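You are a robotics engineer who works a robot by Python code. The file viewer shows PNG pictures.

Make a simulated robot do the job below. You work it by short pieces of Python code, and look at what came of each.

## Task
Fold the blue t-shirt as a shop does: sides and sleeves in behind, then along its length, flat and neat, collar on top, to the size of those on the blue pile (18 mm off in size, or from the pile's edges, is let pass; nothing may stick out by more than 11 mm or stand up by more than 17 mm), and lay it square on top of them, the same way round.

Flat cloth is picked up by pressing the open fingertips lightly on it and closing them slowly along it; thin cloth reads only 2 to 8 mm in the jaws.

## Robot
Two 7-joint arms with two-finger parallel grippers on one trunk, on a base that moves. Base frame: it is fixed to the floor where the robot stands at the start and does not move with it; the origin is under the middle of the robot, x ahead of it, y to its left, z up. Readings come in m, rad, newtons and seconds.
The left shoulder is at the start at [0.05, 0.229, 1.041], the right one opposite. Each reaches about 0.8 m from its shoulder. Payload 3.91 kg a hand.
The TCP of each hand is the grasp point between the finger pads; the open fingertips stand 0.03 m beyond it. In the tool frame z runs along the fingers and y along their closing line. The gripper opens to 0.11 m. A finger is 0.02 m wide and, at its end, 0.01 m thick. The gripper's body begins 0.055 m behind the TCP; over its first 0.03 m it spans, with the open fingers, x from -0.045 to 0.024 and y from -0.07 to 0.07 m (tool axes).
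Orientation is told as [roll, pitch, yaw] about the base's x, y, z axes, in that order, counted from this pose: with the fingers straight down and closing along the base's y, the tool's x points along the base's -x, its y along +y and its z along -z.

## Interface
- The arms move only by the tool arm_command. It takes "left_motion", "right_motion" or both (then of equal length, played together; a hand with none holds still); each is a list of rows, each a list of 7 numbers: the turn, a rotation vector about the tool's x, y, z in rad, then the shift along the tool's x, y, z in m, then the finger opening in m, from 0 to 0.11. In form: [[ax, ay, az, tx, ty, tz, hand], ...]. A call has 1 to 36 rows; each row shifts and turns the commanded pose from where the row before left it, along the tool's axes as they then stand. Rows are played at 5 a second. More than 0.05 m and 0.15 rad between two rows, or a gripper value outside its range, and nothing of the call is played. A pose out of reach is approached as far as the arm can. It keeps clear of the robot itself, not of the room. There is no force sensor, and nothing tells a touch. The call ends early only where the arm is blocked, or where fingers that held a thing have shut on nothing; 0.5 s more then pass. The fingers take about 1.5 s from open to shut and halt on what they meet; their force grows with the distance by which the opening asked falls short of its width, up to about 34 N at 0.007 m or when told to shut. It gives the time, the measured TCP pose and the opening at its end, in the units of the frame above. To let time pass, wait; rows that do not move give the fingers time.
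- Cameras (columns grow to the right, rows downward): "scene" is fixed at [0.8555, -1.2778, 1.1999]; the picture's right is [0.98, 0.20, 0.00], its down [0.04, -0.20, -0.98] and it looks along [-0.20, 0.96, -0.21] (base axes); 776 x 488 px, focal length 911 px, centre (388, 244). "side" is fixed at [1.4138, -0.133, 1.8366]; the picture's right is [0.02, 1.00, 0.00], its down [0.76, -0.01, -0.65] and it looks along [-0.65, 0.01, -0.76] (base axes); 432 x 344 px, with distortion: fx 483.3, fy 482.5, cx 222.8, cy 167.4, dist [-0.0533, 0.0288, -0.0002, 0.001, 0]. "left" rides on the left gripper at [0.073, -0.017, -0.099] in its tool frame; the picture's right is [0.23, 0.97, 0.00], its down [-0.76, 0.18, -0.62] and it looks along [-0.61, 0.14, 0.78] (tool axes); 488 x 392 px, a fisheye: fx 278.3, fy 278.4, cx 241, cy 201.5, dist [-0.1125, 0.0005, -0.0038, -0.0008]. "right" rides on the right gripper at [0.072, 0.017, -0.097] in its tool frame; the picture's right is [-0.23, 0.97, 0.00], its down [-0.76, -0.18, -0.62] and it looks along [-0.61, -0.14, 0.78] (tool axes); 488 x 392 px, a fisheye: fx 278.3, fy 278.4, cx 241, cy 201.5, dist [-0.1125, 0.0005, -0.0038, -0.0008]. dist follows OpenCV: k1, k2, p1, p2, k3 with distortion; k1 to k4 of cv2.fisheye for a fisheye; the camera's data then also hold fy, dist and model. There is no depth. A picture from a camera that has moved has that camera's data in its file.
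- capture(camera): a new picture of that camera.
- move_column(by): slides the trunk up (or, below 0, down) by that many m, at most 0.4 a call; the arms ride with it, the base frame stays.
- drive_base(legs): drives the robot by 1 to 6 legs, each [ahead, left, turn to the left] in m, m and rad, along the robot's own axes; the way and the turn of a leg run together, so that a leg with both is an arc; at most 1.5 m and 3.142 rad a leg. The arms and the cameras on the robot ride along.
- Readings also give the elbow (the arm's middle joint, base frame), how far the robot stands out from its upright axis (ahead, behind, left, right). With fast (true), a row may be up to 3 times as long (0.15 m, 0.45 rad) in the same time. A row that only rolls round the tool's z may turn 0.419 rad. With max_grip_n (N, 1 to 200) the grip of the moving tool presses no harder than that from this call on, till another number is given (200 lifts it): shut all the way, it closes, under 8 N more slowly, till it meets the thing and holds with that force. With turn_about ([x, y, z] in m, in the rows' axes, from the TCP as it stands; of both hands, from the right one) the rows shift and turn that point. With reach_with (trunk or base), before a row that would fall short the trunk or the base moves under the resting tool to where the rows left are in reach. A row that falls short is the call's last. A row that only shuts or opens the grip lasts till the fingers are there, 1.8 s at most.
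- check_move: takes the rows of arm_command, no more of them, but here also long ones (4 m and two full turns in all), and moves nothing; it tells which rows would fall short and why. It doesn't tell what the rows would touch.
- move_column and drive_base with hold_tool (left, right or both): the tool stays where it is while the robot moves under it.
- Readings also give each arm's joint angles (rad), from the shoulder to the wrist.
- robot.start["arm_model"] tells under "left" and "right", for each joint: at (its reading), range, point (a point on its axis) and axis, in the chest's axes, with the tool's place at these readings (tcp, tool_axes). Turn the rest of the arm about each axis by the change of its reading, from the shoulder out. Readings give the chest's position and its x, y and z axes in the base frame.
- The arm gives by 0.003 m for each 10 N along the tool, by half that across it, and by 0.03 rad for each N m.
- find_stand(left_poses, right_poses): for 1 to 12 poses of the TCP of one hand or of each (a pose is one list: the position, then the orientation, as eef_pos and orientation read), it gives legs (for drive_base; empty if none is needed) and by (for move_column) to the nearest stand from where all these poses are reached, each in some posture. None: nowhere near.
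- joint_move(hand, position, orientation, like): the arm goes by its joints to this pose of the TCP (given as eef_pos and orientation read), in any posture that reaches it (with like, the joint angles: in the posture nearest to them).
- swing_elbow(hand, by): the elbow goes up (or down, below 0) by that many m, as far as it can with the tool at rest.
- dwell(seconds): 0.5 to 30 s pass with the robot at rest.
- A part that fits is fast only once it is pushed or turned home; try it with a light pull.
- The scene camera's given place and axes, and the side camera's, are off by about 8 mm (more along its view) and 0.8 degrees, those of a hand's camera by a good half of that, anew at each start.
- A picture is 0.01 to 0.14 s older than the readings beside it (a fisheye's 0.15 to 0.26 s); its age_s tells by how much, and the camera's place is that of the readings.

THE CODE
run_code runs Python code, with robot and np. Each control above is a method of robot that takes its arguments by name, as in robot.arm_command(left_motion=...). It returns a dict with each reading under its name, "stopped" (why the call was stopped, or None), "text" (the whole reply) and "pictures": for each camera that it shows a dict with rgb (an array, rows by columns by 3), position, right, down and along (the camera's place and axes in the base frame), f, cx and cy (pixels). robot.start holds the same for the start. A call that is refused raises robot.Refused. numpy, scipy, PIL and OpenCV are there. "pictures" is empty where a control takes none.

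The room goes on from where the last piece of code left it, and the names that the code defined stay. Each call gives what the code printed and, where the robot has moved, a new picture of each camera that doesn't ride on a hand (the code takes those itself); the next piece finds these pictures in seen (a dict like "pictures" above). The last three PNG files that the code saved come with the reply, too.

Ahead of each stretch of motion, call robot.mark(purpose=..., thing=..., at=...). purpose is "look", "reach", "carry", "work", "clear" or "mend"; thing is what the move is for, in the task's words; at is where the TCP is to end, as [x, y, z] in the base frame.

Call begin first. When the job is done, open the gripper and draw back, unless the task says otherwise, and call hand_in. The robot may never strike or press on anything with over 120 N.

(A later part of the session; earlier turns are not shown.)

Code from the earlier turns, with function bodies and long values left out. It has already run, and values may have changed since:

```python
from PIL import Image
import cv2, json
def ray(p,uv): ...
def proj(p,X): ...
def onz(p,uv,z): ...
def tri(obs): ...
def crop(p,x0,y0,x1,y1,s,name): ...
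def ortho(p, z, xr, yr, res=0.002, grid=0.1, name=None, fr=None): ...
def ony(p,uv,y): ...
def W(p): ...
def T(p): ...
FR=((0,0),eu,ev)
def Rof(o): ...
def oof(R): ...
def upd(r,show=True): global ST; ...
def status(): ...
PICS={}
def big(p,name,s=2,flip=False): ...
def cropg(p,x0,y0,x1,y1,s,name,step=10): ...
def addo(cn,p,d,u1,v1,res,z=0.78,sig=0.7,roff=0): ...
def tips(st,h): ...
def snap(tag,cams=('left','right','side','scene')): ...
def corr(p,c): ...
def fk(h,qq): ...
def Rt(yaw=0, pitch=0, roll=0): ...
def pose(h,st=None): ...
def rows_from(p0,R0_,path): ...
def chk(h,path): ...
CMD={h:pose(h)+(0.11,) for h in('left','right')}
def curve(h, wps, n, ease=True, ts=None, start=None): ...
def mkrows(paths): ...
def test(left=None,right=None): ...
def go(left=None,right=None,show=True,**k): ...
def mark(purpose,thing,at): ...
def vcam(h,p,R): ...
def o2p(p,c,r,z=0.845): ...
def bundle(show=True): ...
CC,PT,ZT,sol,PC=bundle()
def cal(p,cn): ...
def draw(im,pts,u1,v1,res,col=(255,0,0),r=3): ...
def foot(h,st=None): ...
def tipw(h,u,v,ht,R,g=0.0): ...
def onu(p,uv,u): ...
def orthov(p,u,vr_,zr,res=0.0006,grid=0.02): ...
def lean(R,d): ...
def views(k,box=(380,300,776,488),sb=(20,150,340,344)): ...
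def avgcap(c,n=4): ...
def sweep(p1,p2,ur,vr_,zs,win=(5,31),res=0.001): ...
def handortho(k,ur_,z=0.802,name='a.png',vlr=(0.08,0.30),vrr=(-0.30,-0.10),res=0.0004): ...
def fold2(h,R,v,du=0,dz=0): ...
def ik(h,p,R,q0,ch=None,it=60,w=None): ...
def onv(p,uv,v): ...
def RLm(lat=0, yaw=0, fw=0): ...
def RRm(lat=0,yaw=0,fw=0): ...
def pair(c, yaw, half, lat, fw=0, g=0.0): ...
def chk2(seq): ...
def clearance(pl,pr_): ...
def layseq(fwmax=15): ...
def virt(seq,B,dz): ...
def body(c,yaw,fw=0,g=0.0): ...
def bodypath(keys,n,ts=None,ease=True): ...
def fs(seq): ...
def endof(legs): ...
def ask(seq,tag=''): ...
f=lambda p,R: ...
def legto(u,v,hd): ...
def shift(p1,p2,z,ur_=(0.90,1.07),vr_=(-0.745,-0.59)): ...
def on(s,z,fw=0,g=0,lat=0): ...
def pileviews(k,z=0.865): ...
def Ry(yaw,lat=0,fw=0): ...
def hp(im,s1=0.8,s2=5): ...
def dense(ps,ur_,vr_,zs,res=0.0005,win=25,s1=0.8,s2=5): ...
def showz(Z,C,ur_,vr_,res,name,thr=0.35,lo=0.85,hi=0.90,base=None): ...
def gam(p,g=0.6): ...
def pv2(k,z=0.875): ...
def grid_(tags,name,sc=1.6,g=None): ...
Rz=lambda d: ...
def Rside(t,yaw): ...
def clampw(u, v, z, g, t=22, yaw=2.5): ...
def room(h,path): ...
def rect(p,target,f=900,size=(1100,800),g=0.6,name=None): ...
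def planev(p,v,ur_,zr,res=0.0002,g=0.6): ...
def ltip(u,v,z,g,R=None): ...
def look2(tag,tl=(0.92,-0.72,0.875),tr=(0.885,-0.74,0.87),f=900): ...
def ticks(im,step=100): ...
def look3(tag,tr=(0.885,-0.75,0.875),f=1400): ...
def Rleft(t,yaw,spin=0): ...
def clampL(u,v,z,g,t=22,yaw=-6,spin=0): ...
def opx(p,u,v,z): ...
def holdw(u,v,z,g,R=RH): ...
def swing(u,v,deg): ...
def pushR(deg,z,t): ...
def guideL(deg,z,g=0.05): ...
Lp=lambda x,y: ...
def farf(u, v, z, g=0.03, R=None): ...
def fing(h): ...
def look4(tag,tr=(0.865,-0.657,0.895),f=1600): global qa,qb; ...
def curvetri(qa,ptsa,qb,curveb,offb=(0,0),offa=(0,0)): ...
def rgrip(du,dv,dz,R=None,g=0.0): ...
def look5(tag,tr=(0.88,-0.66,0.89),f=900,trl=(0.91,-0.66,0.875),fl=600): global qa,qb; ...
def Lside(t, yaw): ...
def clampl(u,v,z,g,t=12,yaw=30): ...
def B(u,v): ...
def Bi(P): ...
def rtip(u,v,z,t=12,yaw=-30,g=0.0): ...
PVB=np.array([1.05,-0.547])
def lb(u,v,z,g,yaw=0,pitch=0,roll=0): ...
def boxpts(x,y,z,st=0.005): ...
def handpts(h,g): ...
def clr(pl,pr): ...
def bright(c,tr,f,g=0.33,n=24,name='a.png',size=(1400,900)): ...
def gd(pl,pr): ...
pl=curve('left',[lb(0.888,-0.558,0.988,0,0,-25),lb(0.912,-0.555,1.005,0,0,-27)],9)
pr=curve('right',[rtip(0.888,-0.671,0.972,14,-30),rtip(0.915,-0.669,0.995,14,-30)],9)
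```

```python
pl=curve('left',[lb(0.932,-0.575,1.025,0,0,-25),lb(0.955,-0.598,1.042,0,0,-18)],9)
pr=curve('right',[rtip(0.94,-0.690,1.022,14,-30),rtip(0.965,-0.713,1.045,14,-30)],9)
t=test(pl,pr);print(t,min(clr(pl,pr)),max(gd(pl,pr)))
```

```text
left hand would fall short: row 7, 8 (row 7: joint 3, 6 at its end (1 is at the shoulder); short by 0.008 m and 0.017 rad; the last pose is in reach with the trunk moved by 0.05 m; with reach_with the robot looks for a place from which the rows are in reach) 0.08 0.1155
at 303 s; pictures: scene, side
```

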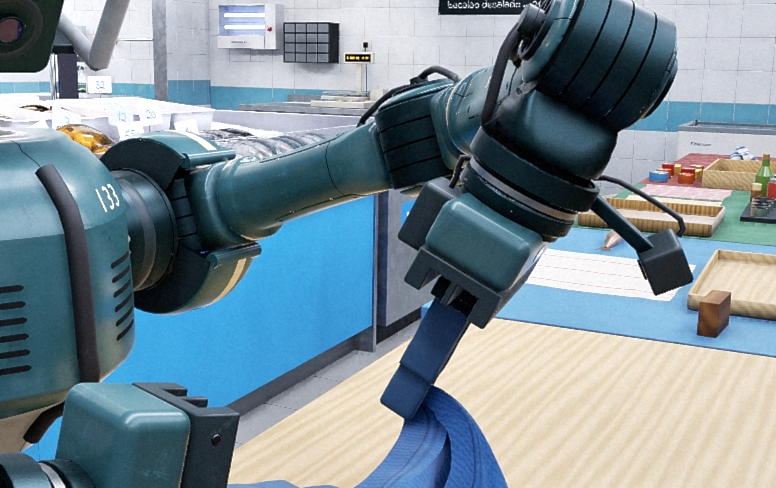

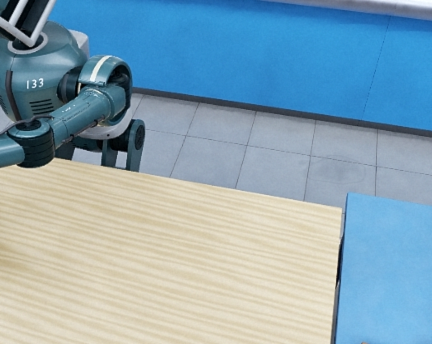

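```python
pl=curve('left',[lb(0.932,-0.575,1.023,0,0,-18),lb(0.955,-0.598,1.04,0,0,-7)],9)
pr=curve('right',[rtip(0.94,-0.690,1.020,14,-30),rtip(0.965,-0.713,1.043,14,-30)],9)
t=test(pl,pr);print(t,min(clr(pl,pr)),max(gd(pl,pr)))
if t.startswith('every'):
    mark('mend','blue t-shirt',pl[-1][0])
    go(pl,pr)
    k=look5('r28',tr=(0.95,-0.65,0.92),f=1100,trl=(0.98,-0.65,0.93),fl=500)
    qa=bright('right',(0.965,-0.665,0.93),900,g=0.5,n=10,size=(1400,1100))
```

```text
every row is in reach 0.079 0.1155
t 305.2 stopped None base [ 0.4772 -0.5189] -0.0726 chest [ 0.474  -0.5156  1.0416]
  left [ 0.9688 -0.6125  1.0696] [-1.000e-01 -6.800e+00 -1.738e+02] grip 0.0032 q [2.026, -0.195, -1.648, 0.623, -1.061, 1.895, 1.07] elb [ 0.804 -0.391  1.172]
  right [ 0.9836 -0.7514  1.0506] [ 76.    0.  -20.6] grip 0.0025 q [2.346, 0.942, -2.505, 1.611, 0.325, 0.85, 3.012] elb [ 0.636 -1.002  1.164]
  err left [ 0.4  0.1 -0.2] mm [ 0.14 -0.23 -0.04]
  err right [0.2 0.6 0.3] mm [-0.02  0.01 -0.11]
["left joints allow a turn about the tool's z of: [4.014, -1.92]", "right joints allow a turn about the tool's z of: [0.0, -6.283]"]
at 306 s; pictures: scene, side, b.png, a.png
```

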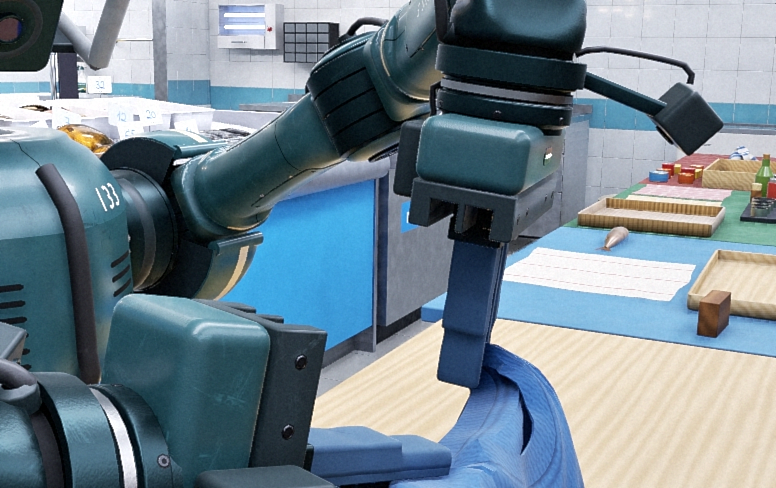

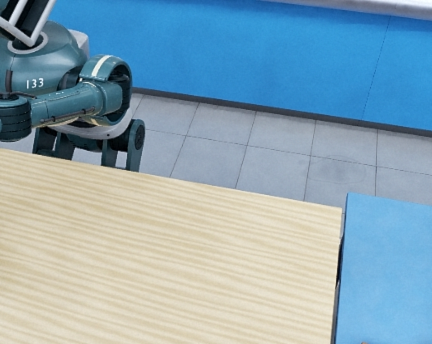

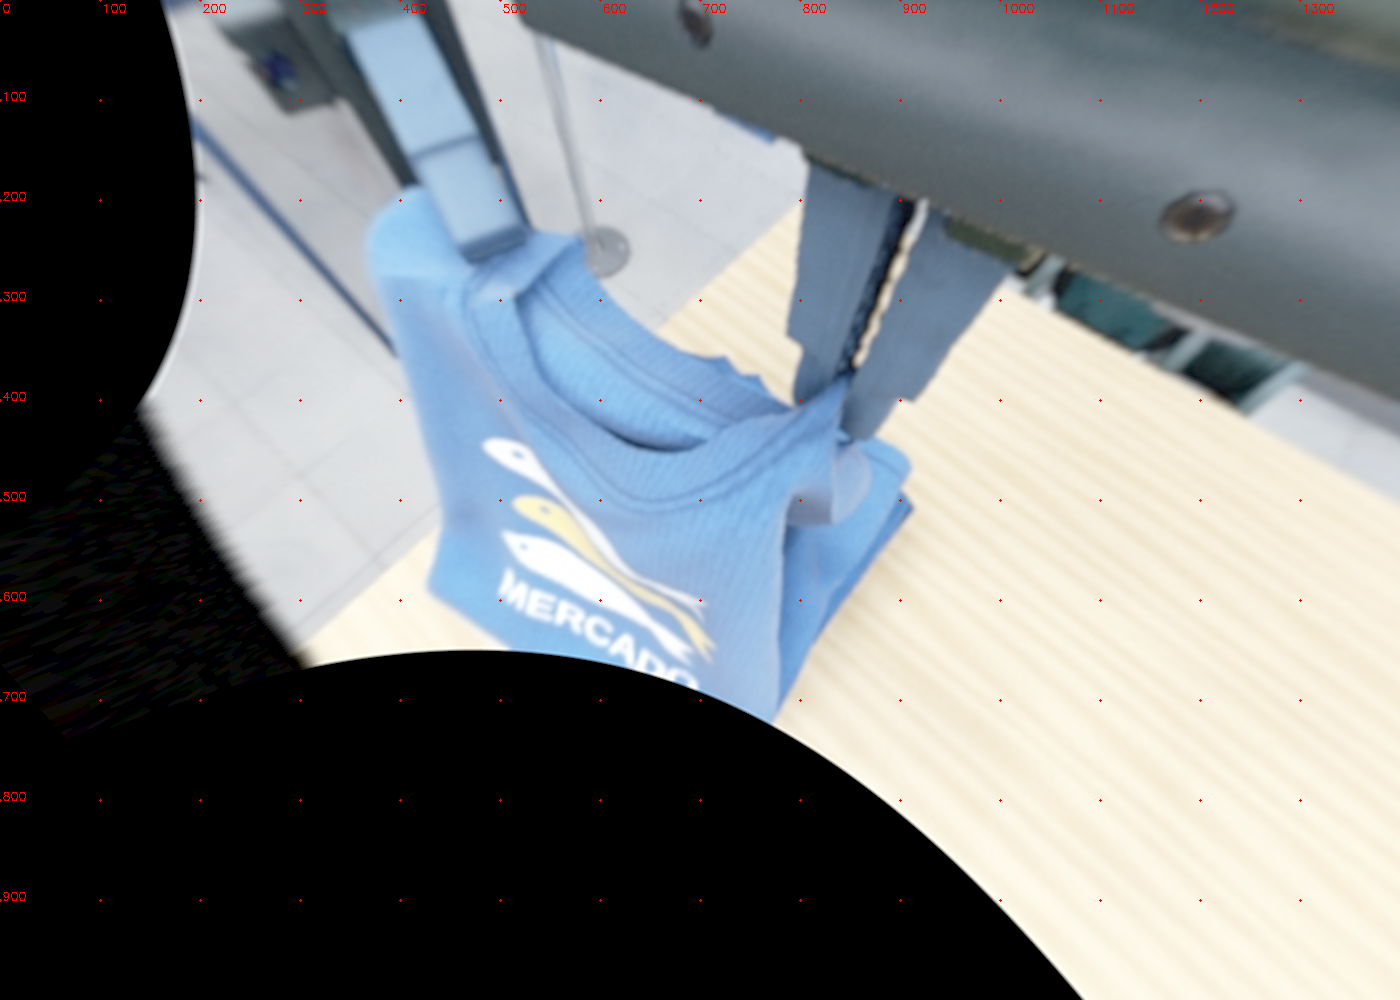

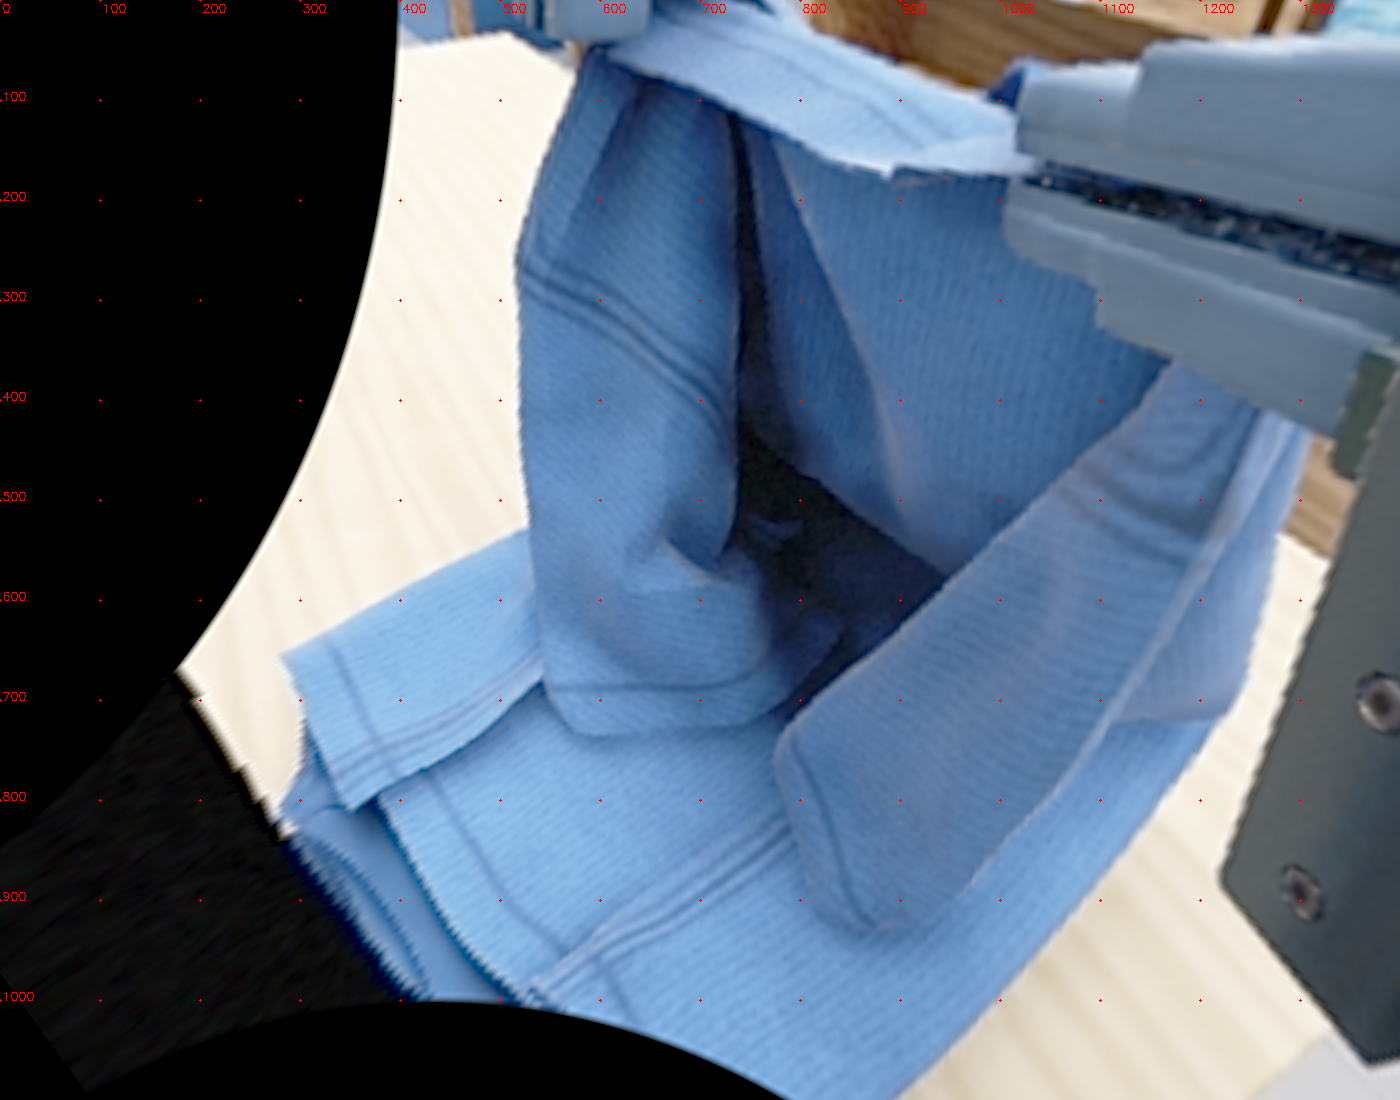

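```python
for t in['start','stand','pre1','hang','atpile','atpile2','lay3a','lay3b','pinch3b','lift3a']:
    print(t,[c for c in PICS[t] if c!='st'])
im=ortho(cal(PICS['stand']['side'],'side') if 'side' in CC else PICS['stand']['side'],0.80,(0.65,1.40),(-0.40,0.40),0.0008,0.05,None,FR);Image.fromarray(im).save('a.png')
ims=[]
for t,c in[('hang','scene'),('hang','side'),('lay3a','left'),('lay3a','right'),('lay3b','left'),('lay3b','right')]:
    if c in PICS[t]: ims.append(cv2.resize(PICS[t][c]['rgb'],(600,480)))
while len(ims)<6: ims.append(np.zeros((480,600,3),np.uint8))
Image.fromarray(np.vstack([np.hstack(ims[:3]),np.hstack(ims[3:])])).save('b.png')
```

```text
start ['scene', 'right', 'left', 'side']
stand ['left', 'right', 'side', 'scene']
pre1 ['left', 'right', 'side', 'scene']
hang ['left', 'right', 'side', 'scene']
atpile ['left', 'right', 'side', 'scene']
atpile2 ['left', 'right', 'side', 'scene', 'leftavg', 'rightavg']
lay3a ['left', 'right', 'scene']
lay3b ['left', 'right']
pinch3b ['left', 'right', 'side', 'scene']
lift3a ['left', 'right', 'side', 'scene']
at 306 s; pictures: a.png, b.png
```

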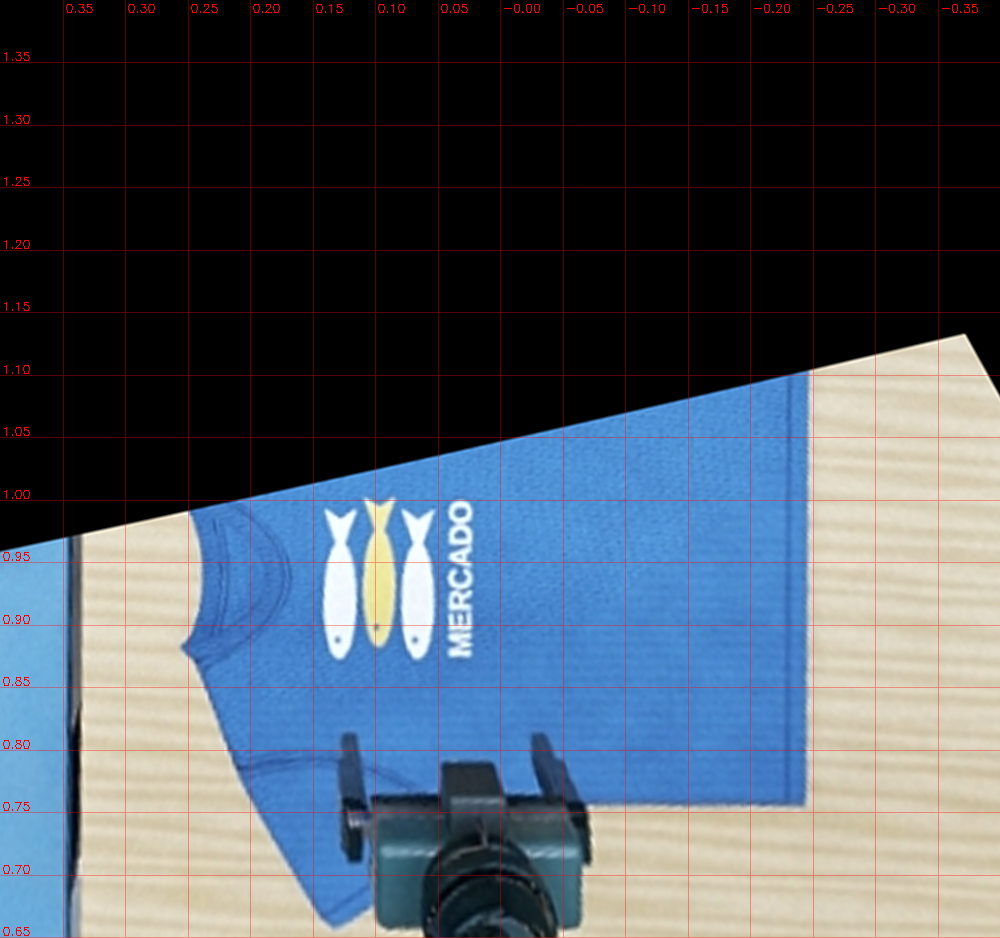

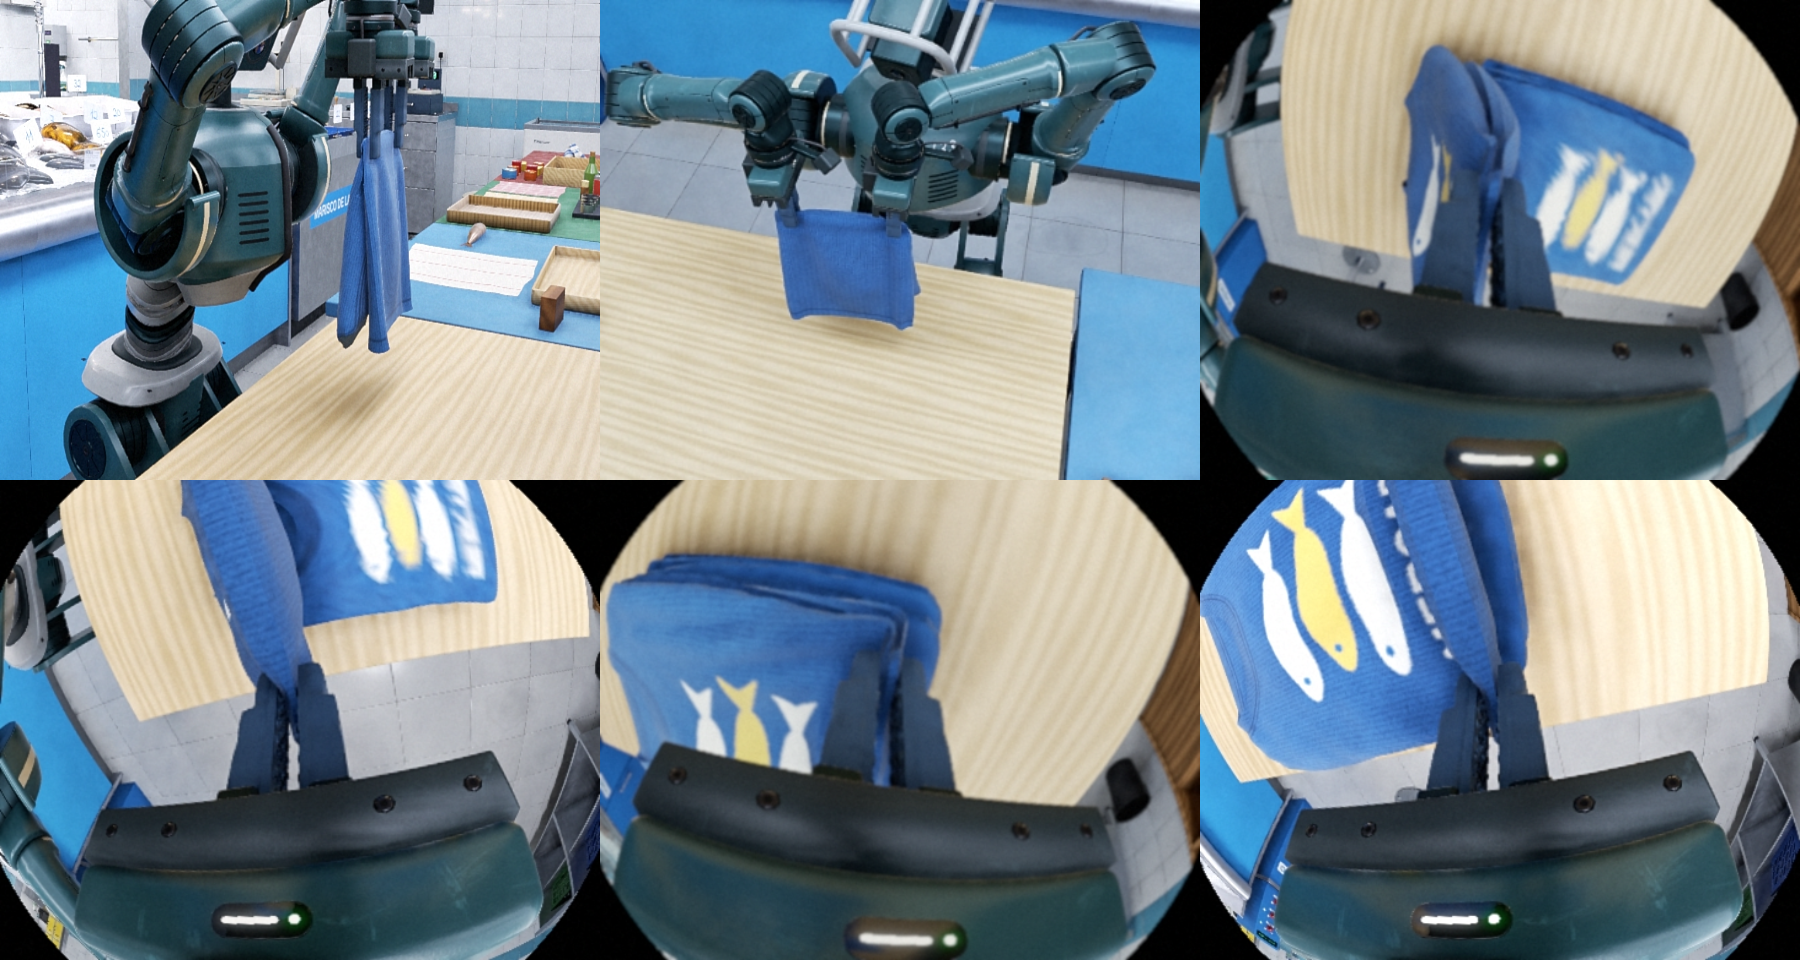

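```python
q28=qa
c=T(q28['position']);print('cam',Bi(c))
def along(q,uv,P,d):
    # point on the ray at distance d from P (table frame); both solutions
    o=T(q['position']);r=T(q['position']+ray(q,np.array(uv,float))[0])-o;b=(P-o)@r;disc=b*b-((P-o)@(P-o)-d*d)
    return [o+r*(b+s*np.sqrt(max(disc,0))) for s in(-1,1)]
def tipof(h): p,R=pose(h);return p+0.03*R[:,2]
NL=tipof('left')+[0,0,0.006];NR=tipof('right')+np.r_[B(1.05-0.016,-0.547+0.018)-PVB,0]
print('NL',Bi(NL),'NR',Bi(NR))
for nm,uv,P,d in[('SL',(518,265),NL,0.10),('SR',(1065,470),NR,0.10)]:
    print(nm,[Bi(x) for x in along(q28,uv,P,d)])
for nm,uv in dict(KL=(565,725),cuffL=(760,725),LL=(840,625),KR=(785,740),curlR=(880,935),flapR=(1200,718),hemLc=(282,657),hemLtip=(347,808),hemRtip=(530,990),dark=(780,530)).items():
    print(nm,[Bi(T(onz(q28,np.array(uv,float),z))) for z in(0.868,0.885,0.90)])
im=ortho(PICS['start']['side'],0.80,(0.60,1.30),(-0.40,0.40),0.0008,0.05,None,FR);Image.fromarray(im).save('b.png')
qz=bright('right',(0.985,-0.66,0.90),1500,g=0.4,n=20,size=(1400,1100))
```

```text
cam [ 0.8347 -0.7809  1.0964]
NL [ 0.9556 -0.5979  1.0458] NR [ 0.9493 -0.6944  1.0433]
SL [array([ 0.8919, -0.6746,  1.038 ]), array([ 0.9639, -0.5406,  0.9643])]
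SR [array([ 0.8789, -0.7628,  1.0623]), array([ 1.0071, -0.7106,  0.9633])]
KL [array([ 0.9074, -0.6322,  0.868 ]), array([ 0.9019, -0.6432,  0.885 ]), array([ 0.8972, -0.653 ,  0.9   ])]
cuffL [array([ 0.9525, -0.6707,  0.868 ]), array([ 0.9438, -0.6789,  0.885 ]), array([ 0.936 , -0.6861,  0.9   ])]
LL [array([ 1.0007, -0.6586,  0.868 ]), array([ 0.9883, -0.6677,  0.885 ]), array([ 0.9774, -0.6758,  0.9   ])]
KR [array([ 0.9546, -0.6795,  0.868 ]), array([ 0.9456, -0.687 ,  0.885 ]), array([ 0.9378, -0.6937,  0.9   ])]
curlR [array([ 0.932 , -0.7369,  0.868 ]), array([ 0.9247, -0.7402,  0.885 ]), array([ 0.9183, -0.7431,  0.9   ])]
flapR [array([ 1.0569, -0.7562,  0.868 ]), array([ 1.0404, -0.758 ,  0.885 ]), array([ 1.0258, -0.7597,  0.9   ])]
hemLc [array([ 0.8522, -0.5503,  0.868 ]), array([ 0.8509, -0.5675,  0.885 ]), array([ 0.8498, -0.5826,  0.9   ])]
hemLtip [array([ 0.8447, -0.6156,  0.868 ]), array([ 0.8439, -0.6279,  0.885 ]), array([ 0.8433, -0.6388,  0.9   ])]
hemRtip [array([ 0.8572, -0.6908,  0.868 ]), array([ 0.8555, -0.6975,  0.885 ]), array([ 0.8541, -0.7034,  0.9   ])]
dark [array([ 1.0182, -0.6116,  0.868 ]), array([ 1.0046, -0.6242,  0.885 ]), array([ 0.9925, -0.6353,  0.9   ])]
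at 306 s; pictures: b.png, a.png
```

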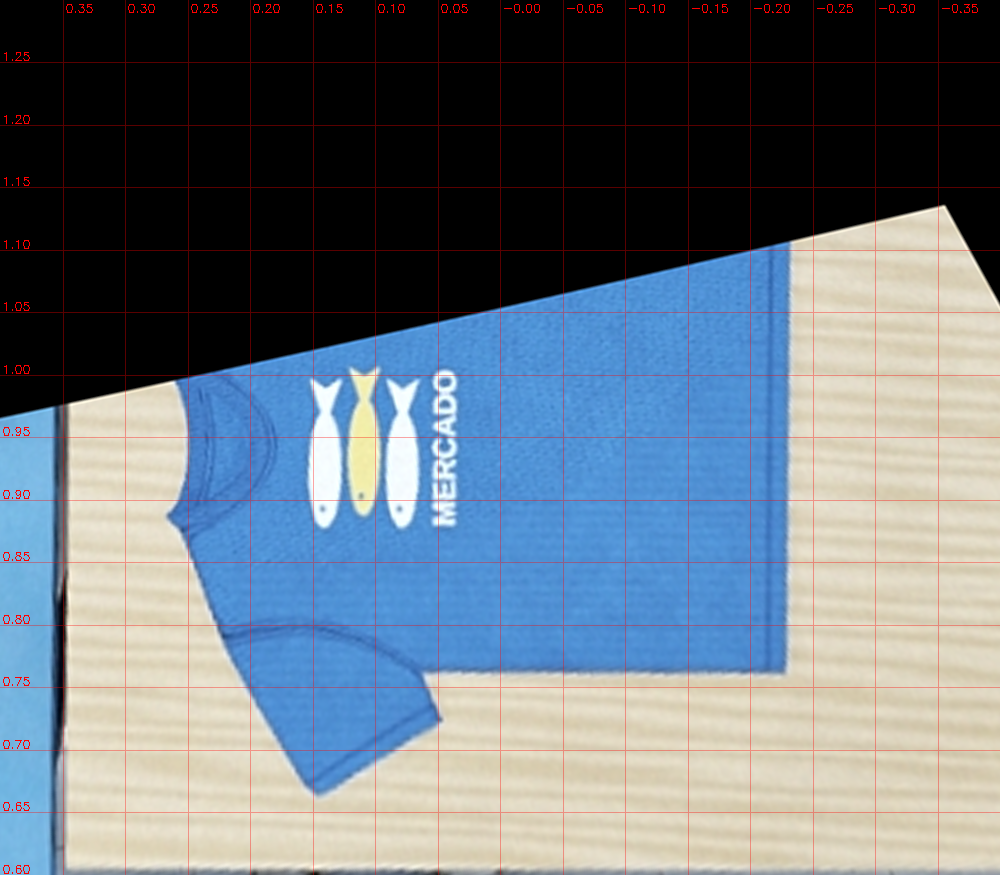

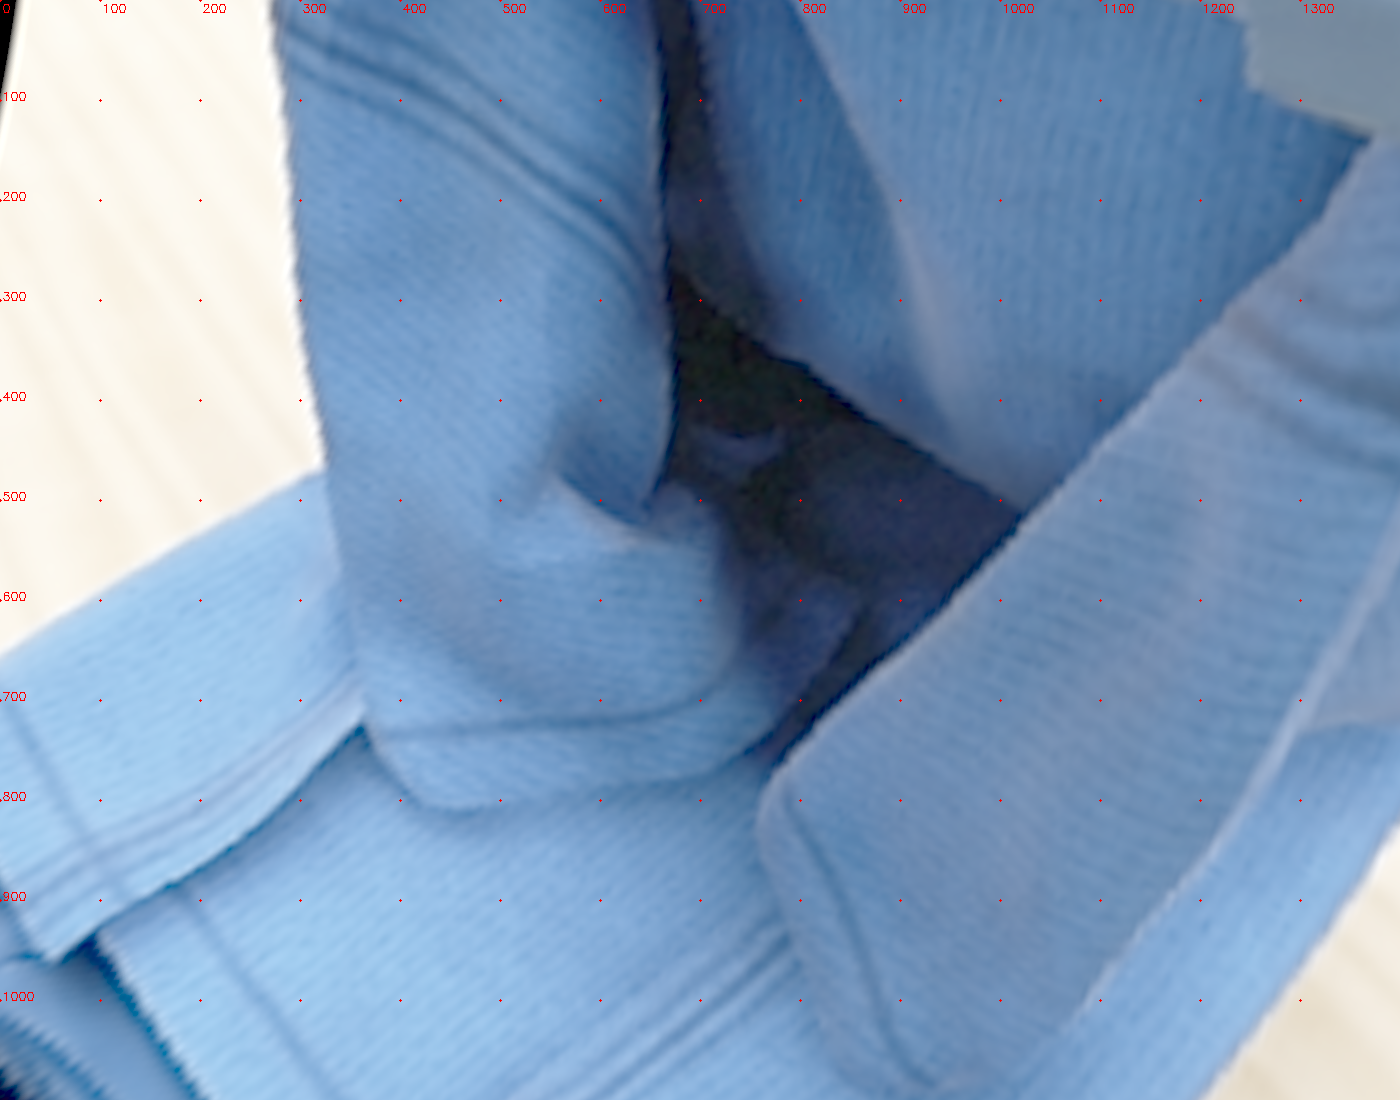

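```python
pl=curve('left',[lb(0.972,-0.553,1.043,0,0,-7)],7)
pr=curve('right',[rtip(0.958,-0.662,1.030,14,-30)],7)
t=test(pl,pr);print(t,min(clr(pl,pr)),max(gd(pl,pr)))
def look7(tag,tr=(0.965,-0.66,0.915),f=950,trl=(0.96,-0.65,0.91),fl=500):
    global qa
    k=look5(tag,tr=tr,f=f,trl=trl,fl=fl)
    qa=bright('right',tr,f,g=0.47,n=8,size=(1400,1100));k['qa']=qa
    return k
if t.startswith('every'):
    mark('mend','blue t-shirt',pr[-1][0])
    go(pl,pr)
    k=look7('r29')
```

```text
every row is in reach 0.08 0.1148
t 307.4 stopped None base [ 0.4772 -0.5189] -0.0726 chest [ 0.4741 -0.5155  1.0416]
  left [ 0.9782 -0.5648  1.0725] [   0.    -6.9 -173.8] grip 0.0032 q [2.032, -0.03, -1.644, 0.801, -1.065, 1.885, 1.079] elb [ 0.816 -0.341  1.178]
  right [ 0.9681 -0.7022  1.0376] [ 76.   -0.1 -20.6] grip 0.0025 q [2.323, 0.93, -2.454, 1.766, 0.361, 0.677, 2.969] elb [ 0.641 -0.999  1.164]
  err left [ 0.5  0.6 -0.3] mm [ 0.01 -0.12  0.03]
  err right [0.  0.7 0.3] mm [-0.06 -0.1  -0.11]
["left joints allow a turn about the tool's z of: [4.014, -2.094]", "right joints allow a turn about the tool's z of: [0.0, -6.283]"]
at 308 s; pictures: scene, side, b.png, a.png
```

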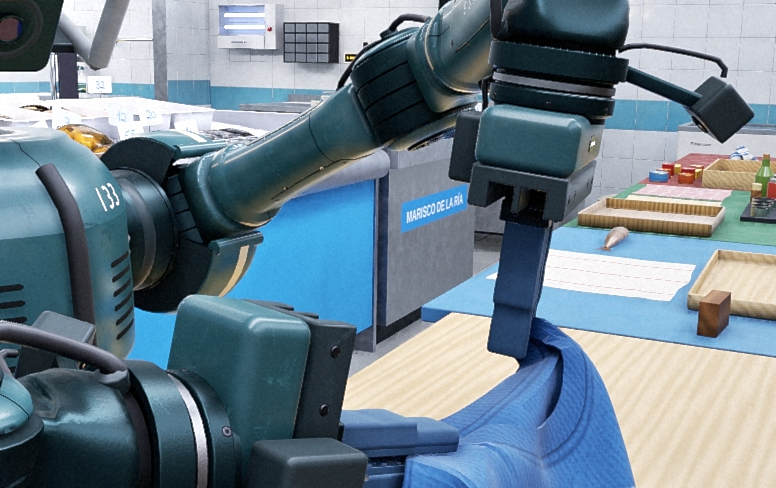

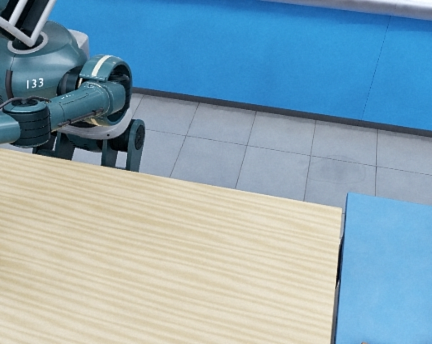

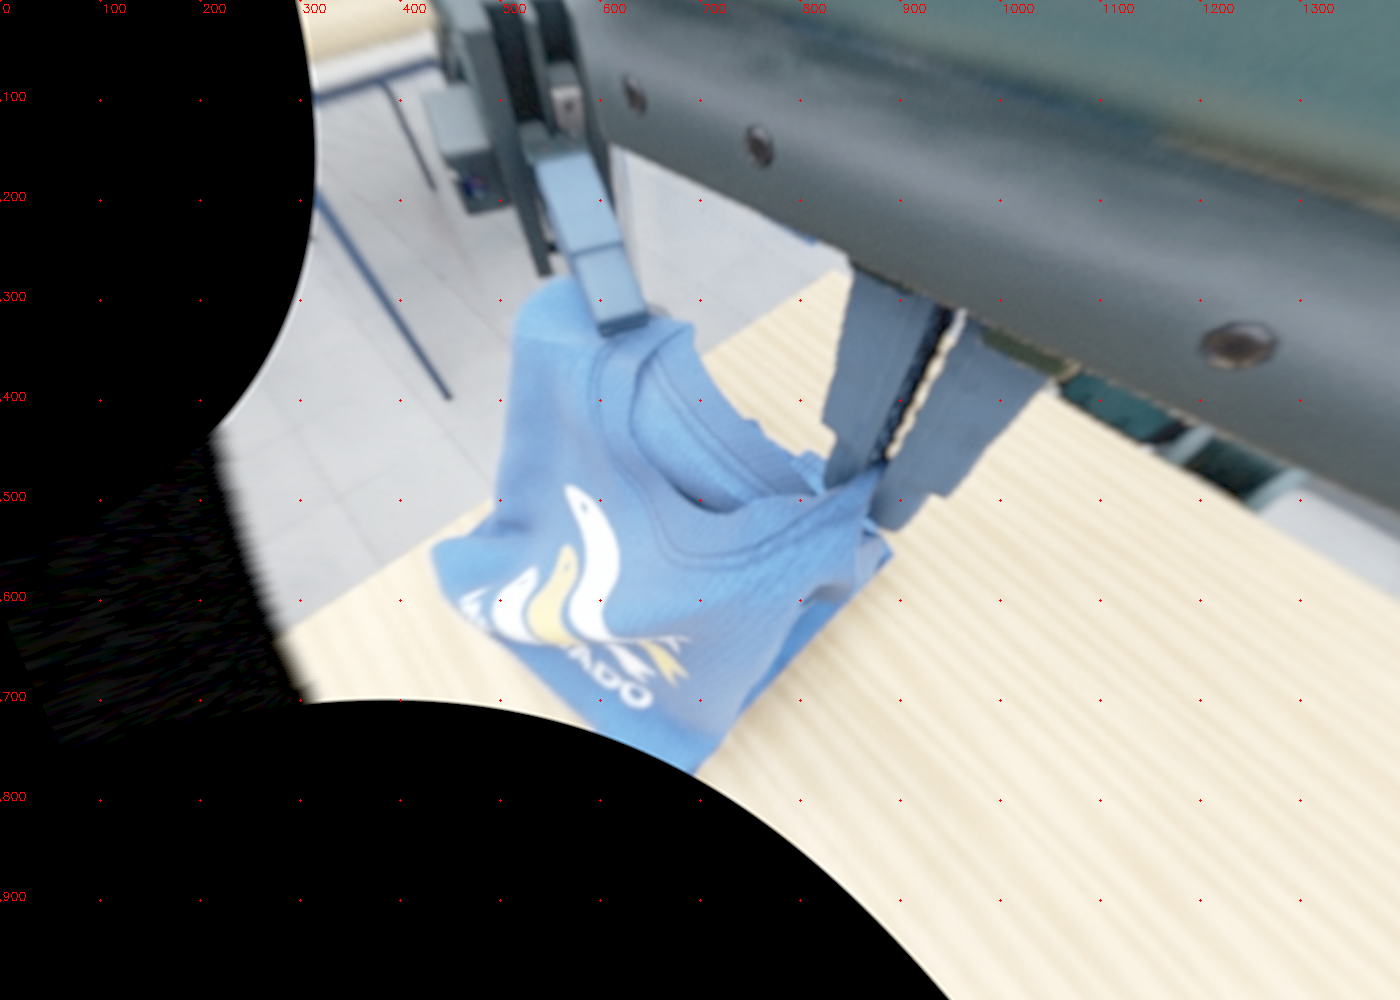

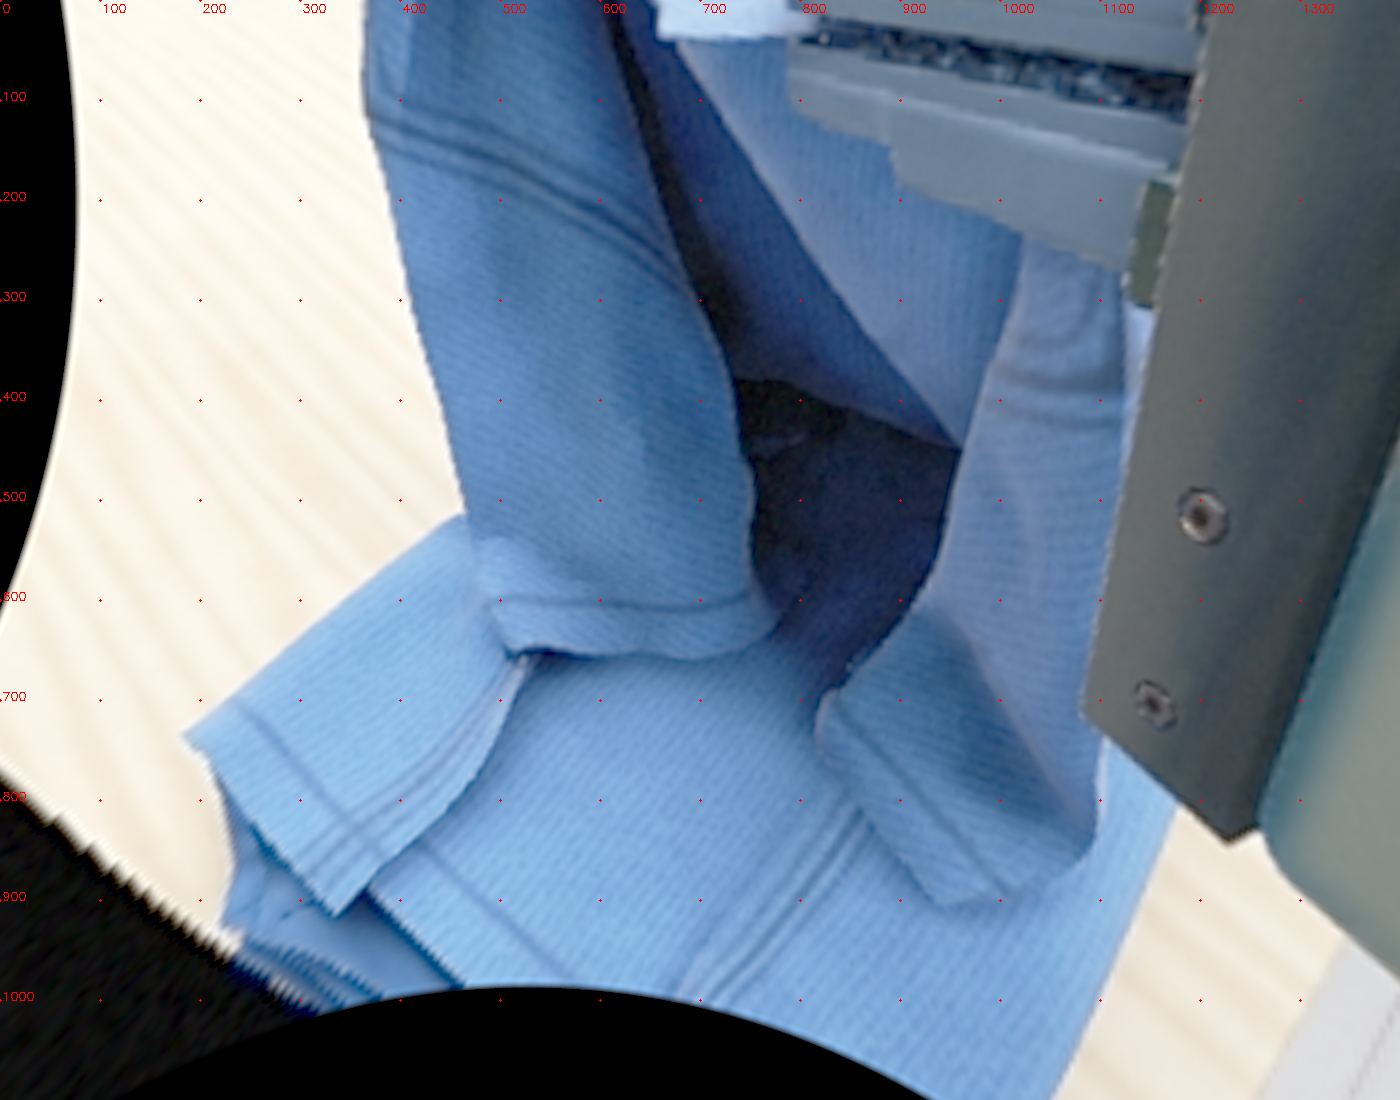

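```python
import inspect
look7('s1')
print(Bi(tipof('left')),Bi(tipof('right')))
```

```text
[ 0.9727 -0.5525  1.0427] [ 0.9582 -0.6613  1.0303]
at 308 s; pictures: b.png, a.png
```

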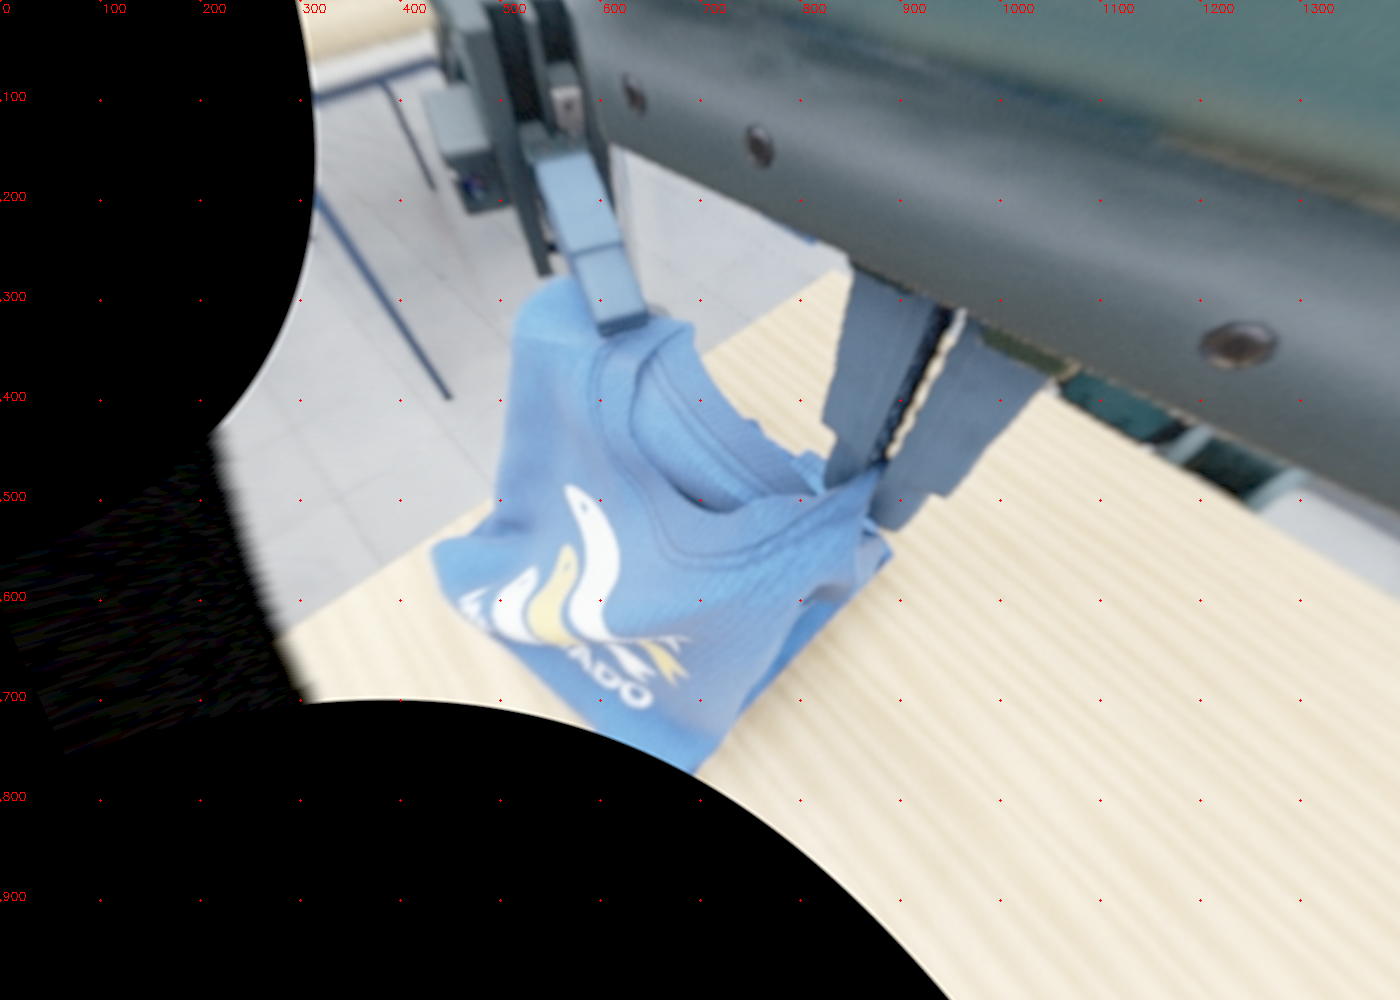

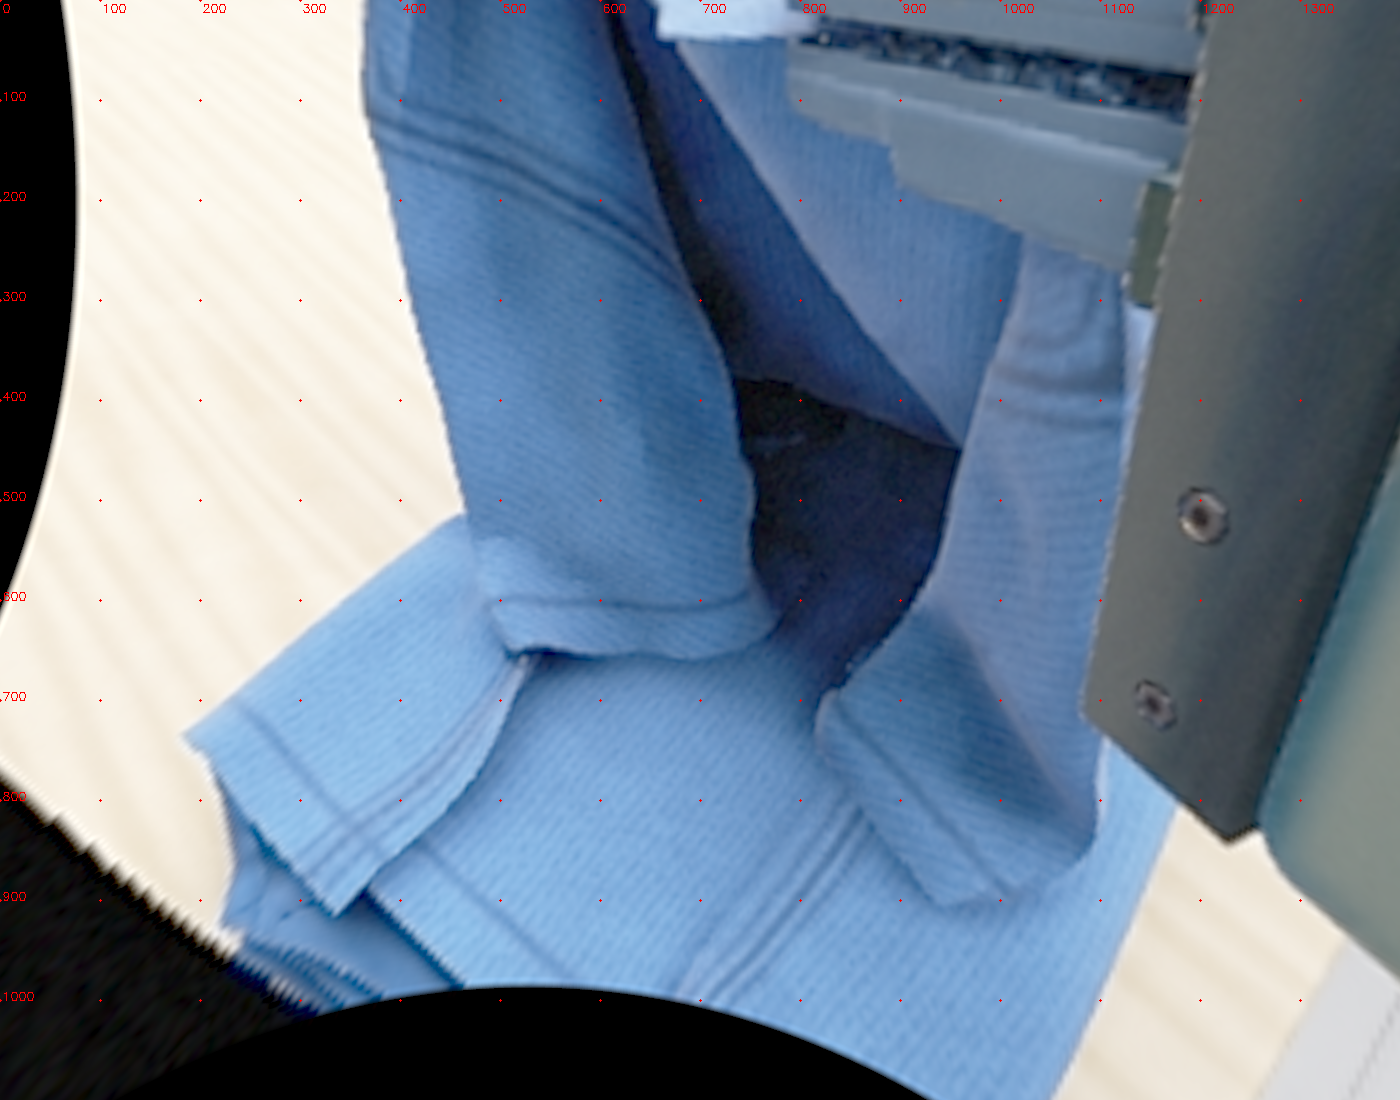

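```python
mark('mend','blue t-shirt',np.r_[B(0.93,-0.648),0.995])
pl=curve('left',[lb(0.972,-0.553,1.040,0,0,-7)],5)
pr=curve('right',[rtip(0.932,-0.648,0.997,14,-30)],5)
print(gd(pl,pr),clr(pl,pr));t=test(pl,pr);print(t)
if t.startswith('every') and min(clr(pl,pr))>0.004:
    go(pl,pr);r30=look7('r30')
```

```text
[0.1098, 0.1092, 0.1094, 0.1105, 0.1117] [0.088, 0.089, 0.091, 0.092, 0.093]
every row is in reach
t 309.2 stopped None base [ 0.4772 -0.5189] -0.0726 chest [ 0.474  -0.5156  1.0416]
  left [ 0.978  -0.5656  1.0698] [-1.000e-01 -7.000e+00 -1.738e+02] grip 0.0032 q [2.028, -0.028, -1.646, 0.808, -1.065, 1.881, 1.082] elb [ 0.817 -0.341  1.177]
  right [ 0.9401 -0.6929  1.0043] [ 76.1  -0.1 -20.7] grip 0.0025 q [2.285, 1.005, -2.454, 1.902, 0.353, 0.581, 2.885] elb [ 0.631 -1.013  1.146]
  err left [ 0.3 -0.2  0. ] mm [0.11 0.   0.02]
  err right [-0.   0.5  0. ] mm [ 0.04 -0.14 -0.22]
["left joints allow a turn about the tool's z of: [4.014, -2.094]", "right joints allow a turn about the tool's z of: [0.175, -6.283]"]
at 310 s; pictures: scene, side, b.png, a.png
```

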